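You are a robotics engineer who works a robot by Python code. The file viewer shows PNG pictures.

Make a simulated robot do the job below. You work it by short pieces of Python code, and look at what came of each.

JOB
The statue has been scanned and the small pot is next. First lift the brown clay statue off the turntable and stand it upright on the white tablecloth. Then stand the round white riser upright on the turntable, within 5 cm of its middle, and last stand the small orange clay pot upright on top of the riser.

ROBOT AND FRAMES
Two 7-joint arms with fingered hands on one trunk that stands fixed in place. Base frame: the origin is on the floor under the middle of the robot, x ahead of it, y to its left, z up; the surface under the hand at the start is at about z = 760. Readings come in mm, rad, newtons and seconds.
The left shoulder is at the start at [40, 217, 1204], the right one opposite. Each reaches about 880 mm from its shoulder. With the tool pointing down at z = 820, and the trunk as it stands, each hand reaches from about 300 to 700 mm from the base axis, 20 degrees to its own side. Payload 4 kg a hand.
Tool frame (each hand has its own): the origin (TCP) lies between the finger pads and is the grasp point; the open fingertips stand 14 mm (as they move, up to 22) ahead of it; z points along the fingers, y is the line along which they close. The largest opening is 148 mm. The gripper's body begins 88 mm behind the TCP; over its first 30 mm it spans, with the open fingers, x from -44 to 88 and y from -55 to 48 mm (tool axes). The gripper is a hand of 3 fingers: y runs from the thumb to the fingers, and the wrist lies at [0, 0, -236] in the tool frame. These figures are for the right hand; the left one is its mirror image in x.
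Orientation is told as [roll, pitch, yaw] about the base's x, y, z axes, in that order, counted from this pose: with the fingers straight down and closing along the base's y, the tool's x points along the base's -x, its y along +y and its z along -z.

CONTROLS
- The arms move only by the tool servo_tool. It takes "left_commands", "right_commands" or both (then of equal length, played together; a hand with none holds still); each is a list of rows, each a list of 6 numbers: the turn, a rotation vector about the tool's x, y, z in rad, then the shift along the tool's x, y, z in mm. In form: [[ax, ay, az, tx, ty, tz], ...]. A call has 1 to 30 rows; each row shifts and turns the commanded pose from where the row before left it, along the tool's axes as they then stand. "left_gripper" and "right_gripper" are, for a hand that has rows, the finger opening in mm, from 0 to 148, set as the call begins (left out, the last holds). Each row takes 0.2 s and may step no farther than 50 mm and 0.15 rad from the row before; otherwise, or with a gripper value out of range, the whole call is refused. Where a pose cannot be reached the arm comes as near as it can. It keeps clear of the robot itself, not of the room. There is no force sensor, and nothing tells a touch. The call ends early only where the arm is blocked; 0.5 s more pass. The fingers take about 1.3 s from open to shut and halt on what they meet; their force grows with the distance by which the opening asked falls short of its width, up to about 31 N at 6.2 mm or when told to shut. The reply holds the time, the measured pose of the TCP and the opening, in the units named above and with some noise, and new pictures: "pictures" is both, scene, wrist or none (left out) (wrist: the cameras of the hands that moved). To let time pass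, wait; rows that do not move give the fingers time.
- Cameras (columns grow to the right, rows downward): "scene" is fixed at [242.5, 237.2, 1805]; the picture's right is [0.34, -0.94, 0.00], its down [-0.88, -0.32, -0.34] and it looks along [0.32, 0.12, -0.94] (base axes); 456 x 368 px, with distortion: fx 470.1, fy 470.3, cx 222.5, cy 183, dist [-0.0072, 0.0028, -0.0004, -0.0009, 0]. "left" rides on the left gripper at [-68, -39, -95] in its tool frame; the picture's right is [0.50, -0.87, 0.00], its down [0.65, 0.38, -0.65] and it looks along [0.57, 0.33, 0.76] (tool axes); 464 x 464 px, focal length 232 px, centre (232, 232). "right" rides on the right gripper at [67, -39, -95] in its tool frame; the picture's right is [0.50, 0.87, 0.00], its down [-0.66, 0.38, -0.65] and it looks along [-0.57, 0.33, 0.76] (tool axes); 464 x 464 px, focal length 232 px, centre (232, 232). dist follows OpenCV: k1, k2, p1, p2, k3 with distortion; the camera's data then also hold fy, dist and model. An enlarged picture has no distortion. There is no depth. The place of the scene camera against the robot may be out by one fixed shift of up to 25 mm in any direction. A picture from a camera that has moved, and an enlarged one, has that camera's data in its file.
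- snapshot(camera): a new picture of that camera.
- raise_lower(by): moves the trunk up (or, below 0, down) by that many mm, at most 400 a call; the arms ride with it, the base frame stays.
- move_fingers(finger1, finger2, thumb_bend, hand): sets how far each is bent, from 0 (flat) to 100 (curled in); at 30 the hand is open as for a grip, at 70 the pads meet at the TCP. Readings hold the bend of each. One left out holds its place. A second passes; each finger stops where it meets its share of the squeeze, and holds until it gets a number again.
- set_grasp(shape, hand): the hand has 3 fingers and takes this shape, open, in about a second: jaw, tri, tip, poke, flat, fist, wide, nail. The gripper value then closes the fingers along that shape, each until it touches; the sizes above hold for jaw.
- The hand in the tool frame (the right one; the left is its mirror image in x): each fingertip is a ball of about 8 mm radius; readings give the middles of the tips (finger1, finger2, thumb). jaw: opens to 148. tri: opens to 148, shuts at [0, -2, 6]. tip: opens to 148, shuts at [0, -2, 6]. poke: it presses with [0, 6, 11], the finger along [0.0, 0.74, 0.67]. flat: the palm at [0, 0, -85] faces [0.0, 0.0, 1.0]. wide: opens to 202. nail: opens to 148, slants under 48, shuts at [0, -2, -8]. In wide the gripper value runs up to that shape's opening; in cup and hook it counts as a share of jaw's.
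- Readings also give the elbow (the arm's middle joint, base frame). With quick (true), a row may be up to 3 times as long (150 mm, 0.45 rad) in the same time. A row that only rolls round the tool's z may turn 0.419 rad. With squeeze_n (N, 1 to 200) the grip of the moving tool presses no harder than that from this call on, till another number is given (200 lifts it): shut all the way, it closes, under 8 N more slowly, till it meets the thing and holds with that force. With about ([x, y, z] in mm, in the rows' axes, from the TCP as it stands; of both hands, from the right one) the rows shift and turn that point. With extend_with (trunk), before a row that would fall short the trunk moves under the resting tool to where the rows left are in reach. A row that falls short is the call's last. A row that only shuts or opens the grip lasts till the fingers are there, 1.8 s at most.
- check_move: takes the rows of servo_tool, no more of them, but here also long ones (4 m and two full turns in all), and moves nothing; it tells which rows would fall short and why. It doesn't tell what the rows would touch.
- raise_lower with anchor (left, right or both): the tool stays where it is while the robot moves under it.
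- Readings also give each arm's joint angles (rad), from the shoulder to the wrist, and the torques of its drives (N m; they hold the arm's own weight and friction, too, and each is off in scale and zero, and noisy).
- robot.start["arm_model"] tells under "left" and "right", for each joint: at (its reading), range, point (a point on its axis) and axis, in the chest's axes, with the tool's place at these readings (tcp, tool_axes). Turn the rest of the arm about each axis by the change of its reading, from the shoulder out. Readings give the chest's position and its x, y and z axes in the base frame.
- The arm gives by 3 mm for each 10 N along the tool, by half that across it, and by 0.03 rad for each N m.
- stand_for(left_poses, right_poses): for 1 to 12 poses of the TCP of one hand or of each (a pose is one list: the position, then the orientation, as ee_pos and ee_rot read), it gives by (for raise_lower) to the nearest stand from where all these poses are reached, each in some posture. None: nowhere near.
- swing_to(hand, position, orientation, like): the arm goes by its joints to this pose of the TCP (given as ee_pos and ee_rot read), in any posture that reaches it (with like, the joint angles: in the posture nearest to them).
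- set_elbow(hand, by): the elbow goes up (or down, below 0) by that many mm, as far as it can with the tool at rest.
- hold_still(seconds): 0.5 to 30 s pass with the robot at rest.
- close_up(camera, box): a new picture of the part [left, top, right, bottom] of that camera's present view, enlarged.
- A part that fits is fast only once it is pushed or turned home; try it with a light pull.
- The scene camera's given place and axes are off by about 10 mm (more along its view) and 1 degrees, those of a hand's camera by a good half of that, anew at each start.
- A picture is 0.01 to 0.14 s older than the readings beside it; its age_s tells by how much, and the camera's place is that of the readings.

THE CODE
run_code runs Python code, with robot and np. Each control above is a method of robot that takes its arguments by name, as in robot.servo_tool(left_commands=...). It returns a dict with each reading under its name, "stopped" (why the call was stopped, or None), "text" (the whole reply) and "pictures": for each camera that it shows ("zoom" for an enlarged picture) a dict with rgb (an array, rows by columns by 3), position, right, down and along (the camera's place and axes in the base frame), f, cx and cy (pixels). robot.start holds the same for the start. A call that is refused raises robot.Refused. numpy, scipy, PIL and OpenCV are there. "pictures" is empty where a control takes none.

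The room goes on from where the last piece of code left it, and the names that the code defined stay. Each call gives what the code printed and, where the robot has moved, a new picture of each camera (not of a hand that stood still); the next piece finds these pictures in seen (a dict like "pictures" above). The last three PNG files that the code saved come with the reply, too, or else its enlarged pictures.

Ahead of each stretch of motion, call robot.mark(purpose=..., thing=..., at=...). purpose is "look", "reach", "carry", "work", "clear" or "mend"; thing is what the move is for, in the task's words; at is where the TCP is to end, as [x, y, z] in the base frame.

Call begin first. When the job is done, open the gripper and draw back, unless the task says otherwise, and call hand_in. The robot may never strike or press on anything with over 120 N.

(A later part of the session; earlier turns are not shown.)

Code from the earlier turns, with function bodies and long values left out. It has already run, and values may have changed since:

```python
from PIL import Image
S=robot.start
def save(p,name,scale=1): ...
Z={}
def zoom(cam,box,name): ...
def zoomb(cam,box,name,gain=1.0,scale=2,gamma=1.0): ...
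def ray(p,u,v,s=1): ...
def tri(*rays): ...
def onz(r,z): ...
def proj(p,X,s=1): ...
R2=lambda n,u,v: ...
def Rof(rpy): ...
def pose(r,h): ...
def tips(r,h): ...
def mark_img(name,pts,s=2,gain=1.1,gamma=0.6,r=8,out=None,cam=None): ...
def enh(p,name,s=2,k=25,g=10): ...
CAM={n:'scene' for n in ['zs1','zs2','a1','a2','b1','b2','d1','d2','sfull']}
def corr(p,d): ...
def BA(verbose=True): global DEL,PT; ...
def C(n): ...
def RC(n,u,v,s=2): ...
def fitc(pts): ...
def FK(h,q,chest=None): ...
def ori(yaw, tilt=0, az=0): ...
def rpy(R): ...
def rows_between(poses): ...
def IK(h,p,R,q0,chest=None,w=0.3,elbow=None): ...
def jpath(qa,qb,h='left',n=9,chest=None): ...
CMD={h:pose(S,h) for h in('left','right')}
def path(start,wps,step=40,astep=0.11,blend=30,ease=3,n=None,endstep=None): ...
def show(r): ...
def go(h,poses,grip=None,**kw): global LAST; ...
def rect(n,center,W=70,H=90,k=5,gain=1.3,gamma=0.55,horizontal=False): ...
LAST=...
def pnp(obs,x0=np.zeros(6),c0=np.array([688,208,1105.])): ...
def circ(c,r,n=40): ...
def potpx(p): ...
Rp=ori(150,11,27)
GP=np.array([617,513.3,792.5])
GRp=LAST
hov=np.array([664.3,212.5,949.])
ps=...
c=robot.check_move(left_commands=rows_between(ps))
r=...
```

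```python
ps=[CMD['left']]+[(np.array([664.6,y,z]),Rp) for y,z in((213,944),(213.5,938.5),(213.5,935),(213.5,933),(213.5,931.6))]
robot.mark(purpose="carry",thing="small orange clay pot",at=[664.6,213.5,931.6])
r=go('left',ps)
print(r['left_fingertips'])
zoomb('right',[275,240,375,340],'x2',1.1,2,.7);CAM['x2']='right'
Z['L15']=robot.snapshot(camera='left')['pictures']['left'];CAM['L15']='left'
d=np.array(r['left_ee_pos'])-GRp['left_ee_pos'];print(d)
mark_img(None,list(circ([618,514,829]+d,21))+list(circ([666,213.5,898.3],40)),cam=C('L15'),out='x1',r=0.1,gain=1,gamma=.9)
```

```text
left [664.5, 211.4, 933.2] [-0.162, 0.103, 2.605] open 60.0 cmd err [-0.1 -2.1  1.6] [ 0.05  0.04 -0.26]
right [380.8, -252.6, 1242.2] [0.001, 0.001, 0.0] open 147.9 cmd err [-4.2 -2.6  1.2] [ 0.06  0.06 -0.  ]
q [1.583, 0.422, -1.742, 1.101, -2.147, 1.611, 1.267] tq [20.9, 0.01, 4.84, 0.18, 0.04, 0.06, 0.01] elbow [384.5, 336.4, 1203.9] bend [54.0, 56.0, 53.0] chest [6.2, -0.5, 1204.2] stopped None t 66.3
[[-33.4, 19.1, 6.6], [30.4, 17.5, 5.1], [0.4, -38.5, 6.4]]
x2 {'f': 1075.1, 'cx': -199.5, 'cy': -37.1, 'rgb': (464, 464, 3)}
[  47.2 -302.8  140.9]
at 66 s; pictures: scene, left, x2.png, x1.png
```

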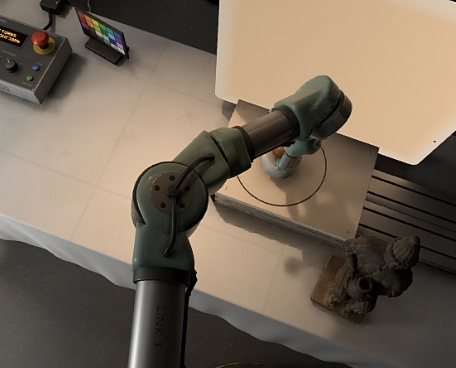

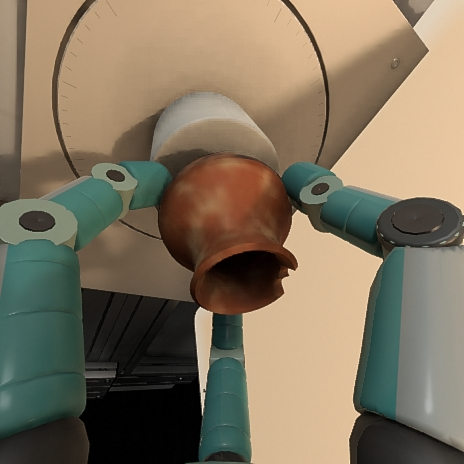

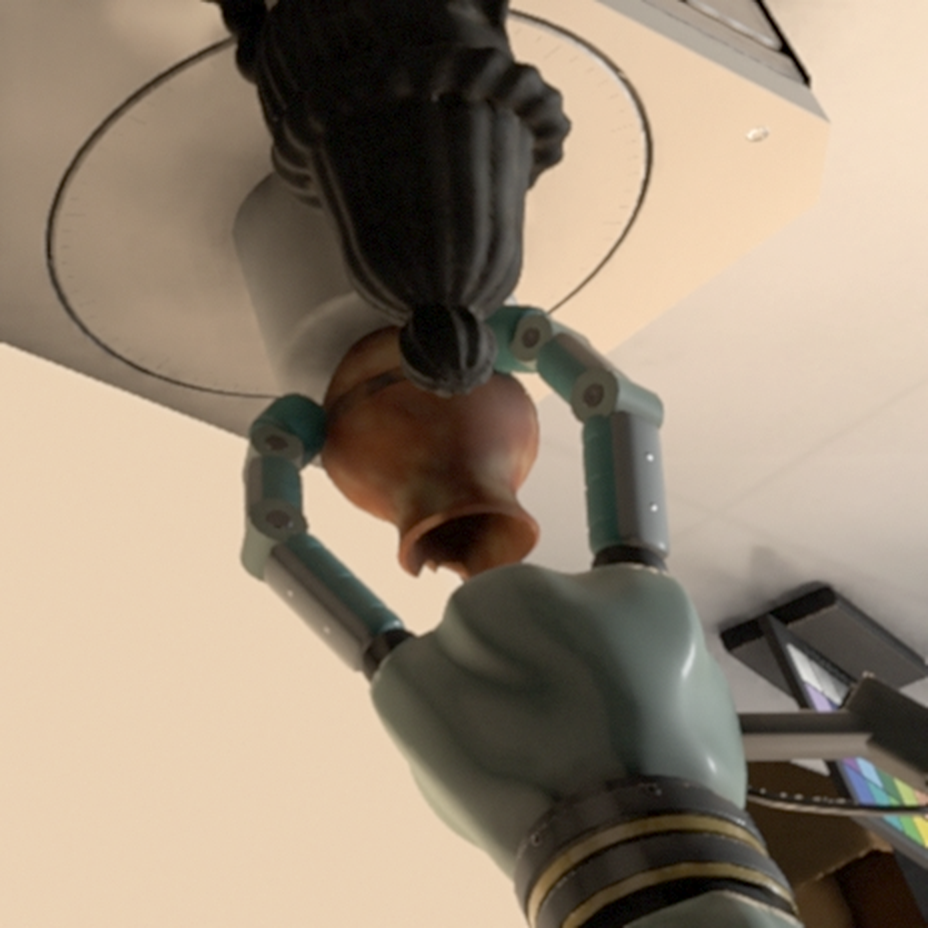

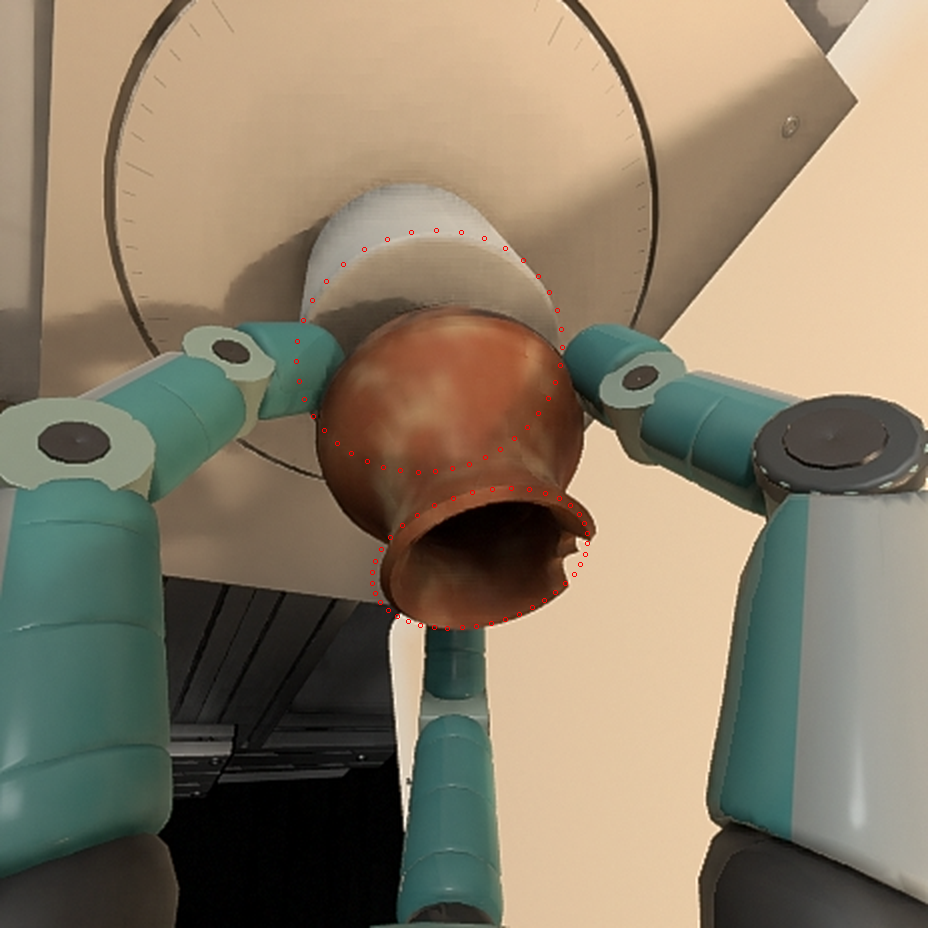

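```python
robot.mark(purpose="clear",thing="small orange clay pot",at=[664.6,213.5,931.6])
r=go('left',[CMD['left'],CMD['left']],grip=130)
```

```text
left [663.5, 213.8, 931.8] [-0.16, 0.104, 2.605] open 129.5 cmd err [-1.1  0.3  0.2] [-0.08  0.05 -0.27]
right [380.8, -252.5, 1242.2] [0.001, 0.003, 0.0] open 147.9 cmd err [-4.2 -2.5  1.2] [ 0.06  0.17 -0.  ]
q [1.581, 0.428, -1.74, 1.105, -2.147, 1.609, 1.269] tq [20.76, 0.34, 5.27, 0.15, -0.07, -0.18, -0.04] elbow [383.7, 341.2, 1201.6] bend [35.0, 35.0, 35.0] chest [6.3, -0.5, 1204.2] stopped None t 68.8
at 69 s; pictures: scene, left
```

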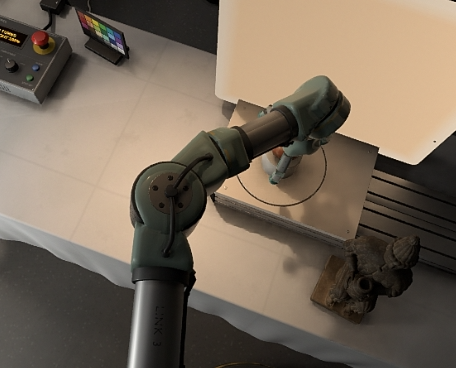

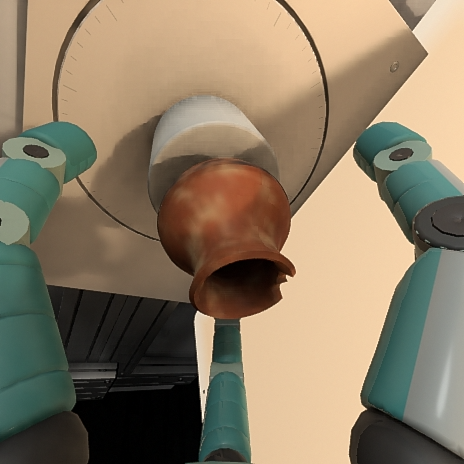

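```python
end=np.array([520,400,1070.])
ps=path(CMD['left'],[([655,212,1030],Rp),(end,Rp)],step=42,blend=25,ease=2,endstep=3)
print(np.array([p for p,_ in ps]).round(0))
c=robot.check_move(left_commands=rows_between(ps));print(len(ps),c['text'])
if 'every row' in c['text']:
    robot.mark(purpose="clear",thing="small orange clay pot",at=end.tolist())
    r=go('left',ps)
    zoomb('scene',[225,100,335,205],'y1',1.1,2,.7);CAM['y1']='scene'
    zoomb('scene',[290,220,430,335],'y2',1.1,2,.7);CAM['y2']='scene'
    zoomb('left',[150,130,380,360],'y3',1.1,2,.8);CAM['y3']='left'
```

```text
[[ 665.  214.  932.]
 [ 663.  213.  951.]
 [ 659.  213.  990.]
 [ 652.  217. 1024.]
 [ 633.  243. 1037.]
 [ 610.  274. 1043.]
 [ 588.  306. 1050.]
 [ 565.  337. 1057.]
 [ 543.  369. 1063.]
 [ 528.  390. 1068.]
 [ 520.  400. 1070.]]
11 every row is in reach
left fingertips at the last pose, as now bent (base frame): [[449.0, 401.0, 1052.0], [557.0, 338.0, 1065.0], [556.0, 463.0, 1076.0]]
left [518.9, 401.2, 1070.1] [-0.16, 0.104, 2.605] open 129.5 cmd err [-1.1  1.2  0.1] [-0.08  0.05 -0.27]
right [381.0, -250.5, 1242.0] [0.001, 0.003, 0.0] open 147.9 cmd err [-4.  -0.5  1. ] [ 0.06  0.17 -0.  ]
q [1.967, 1.051, -1.82, 1.696, -2.142, 1.885, 1.066] tq [14.76, -4.96, 6.17, -0.8, 0.0, -0.05, -0.07] elbow [235.0, 518.1, 1276.4] bend [35.0, 35.0, 35.0] chest [4.7, 0.7, 1204.0] stopped None t 72.2
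y1 {'f': 1667.0, 'cx': 23.7, 'cy': 294.3, 'rgb': (373, 456, 3)}
y2 {'f': 1517.5, 'cx': -217.2, 'cy': -119.6, 'rgb': (373, 456, 3)}
y3 {'f': 467.4, 'cx': 165.4, 'cy': 205.8, 'rgb': (464, 464, 3)}
at 72 s; pictures: scene, left, y1.png, y2.png, y3.png
```

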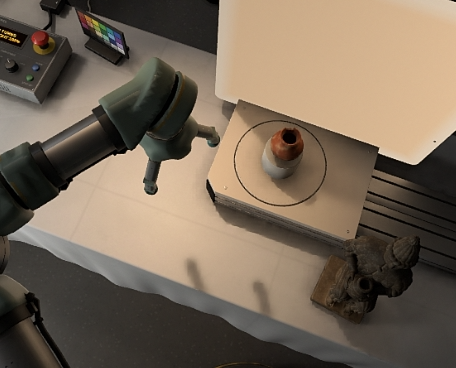

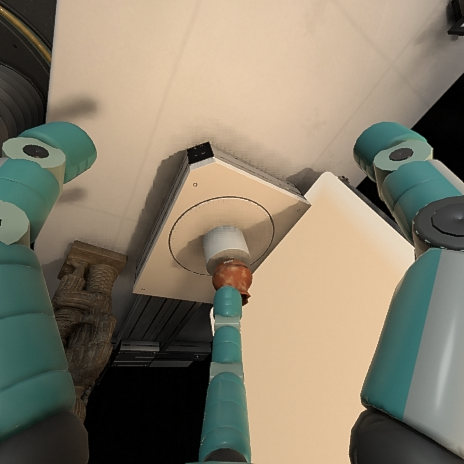

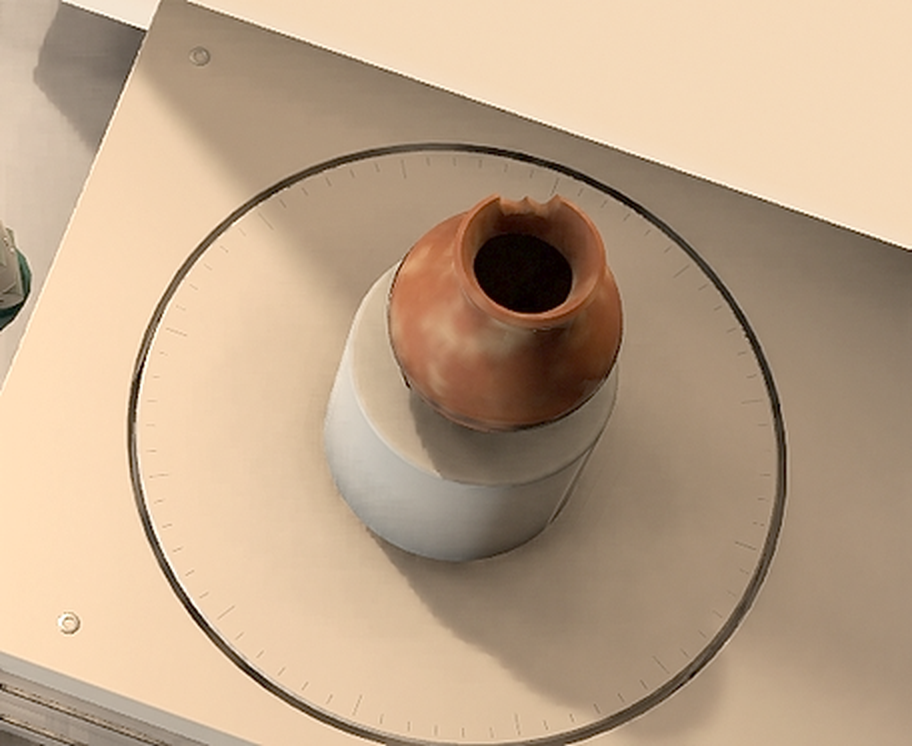

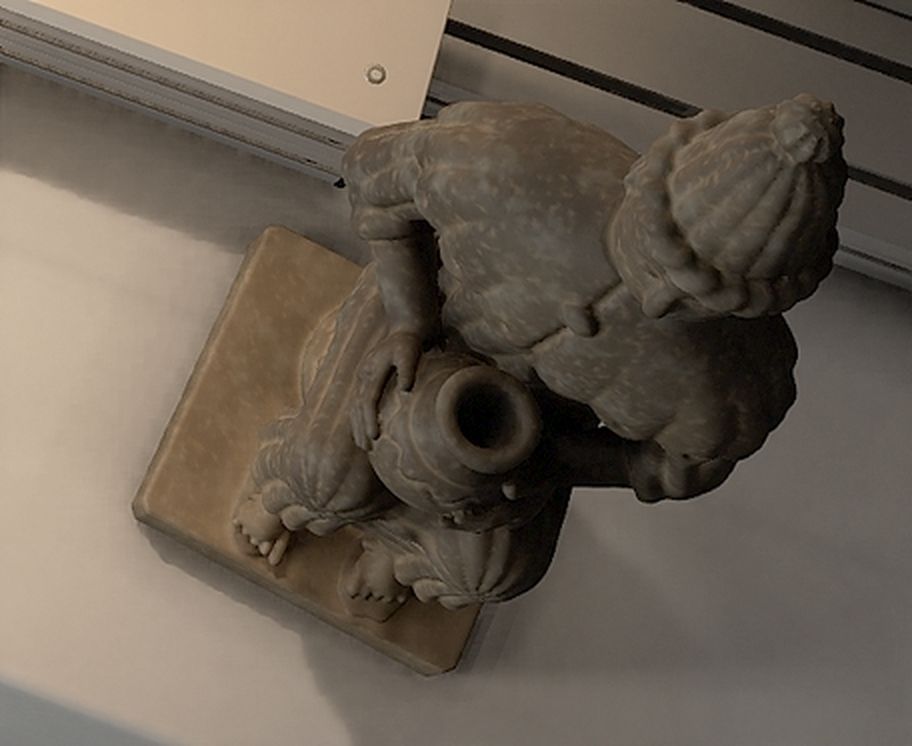

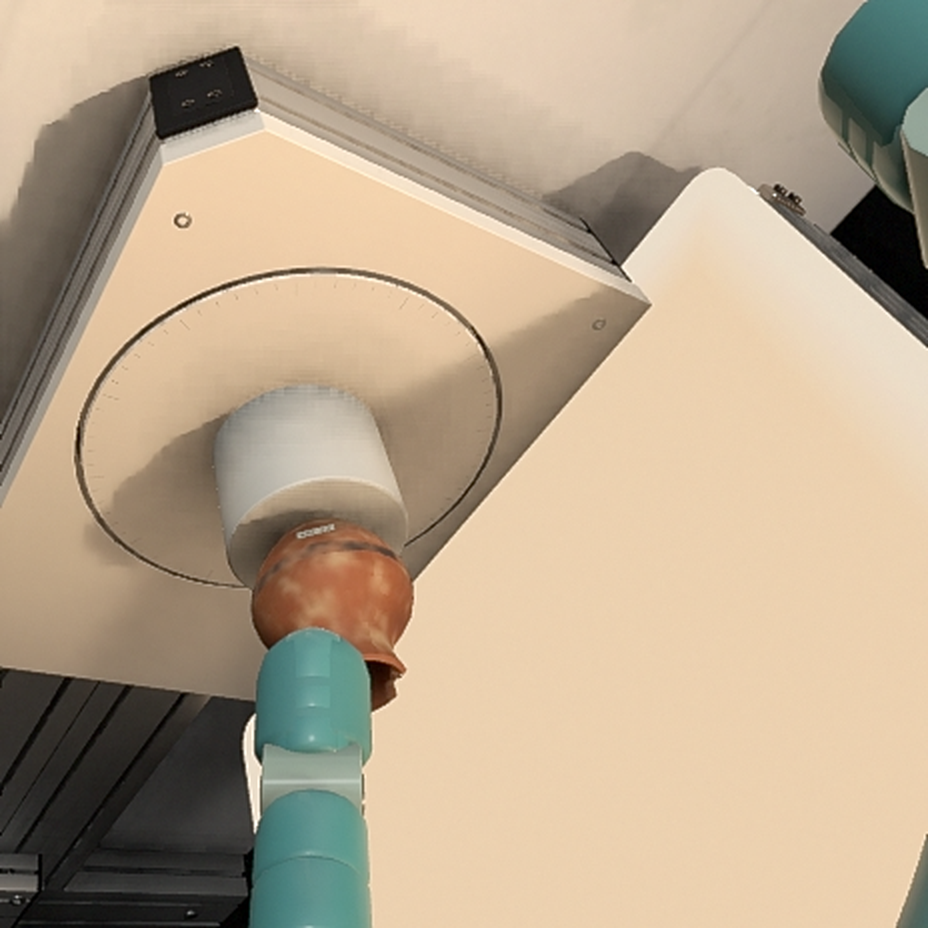

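```python
print('disc',fitc([onz(RC('y1',u,v),838.3) for u,v in[(131,430),(200,251),(440,146),(690,246),(782,471),(715,656),(230,646)]]))
print('riser',fitc([onz(RC('y1',u,v),838.3) for u,v in[(325,436),(340,496),(390,543),(455,561),(520,548),(555,521)]]))
print('pot rim',fitc([onz(RC('y1',u,v),969) for u,v in[(497,195),(460,255),(480,305),(535,328),(590,305),(607,260),(590,215),(560,196)]]))
print('plinth',[onz(RC('y2',u,v),777).round(0) for u,v in[(134,510),(270,226),(447,668)]])
a=S['pictures']['scene']['rgb'];b=robot.snapshot(camera='scene')['pictures']['scene']['rgb']
Image.fromarray(np.hstack([a,b]).astype(np.uint8)).resize((1368,552)).save('z.png')
```

```text
disc (array([665.03, 212.84]), np.float64(101.0), np.float64(1.3))
riser (array([663.43, 214.55]), np.float64(39.9), np.float64(0.4))
pot rim (array([663.88, 212.11]), np.float64(20.6), np.float64(0.6))
plinth [array([416.,  59., 777.]), array([522.,  41., 777.]), array([403., -51., 777.])]
at 72 s; pictures: z.png
```

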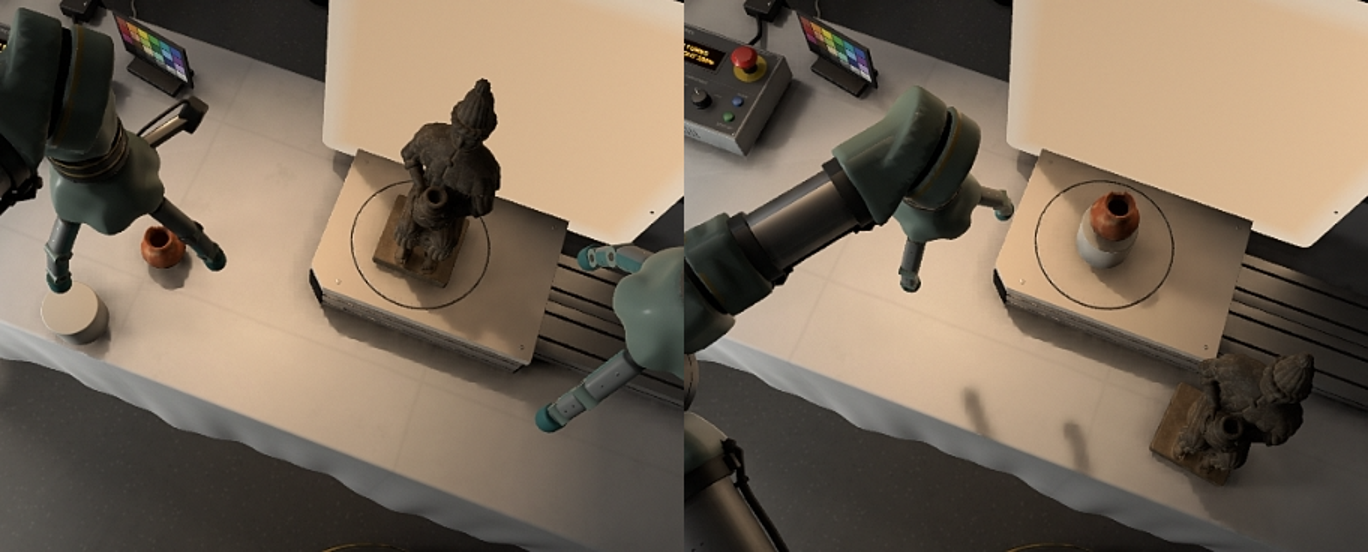

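Request:
hand_in()

```text
Handed in.
```

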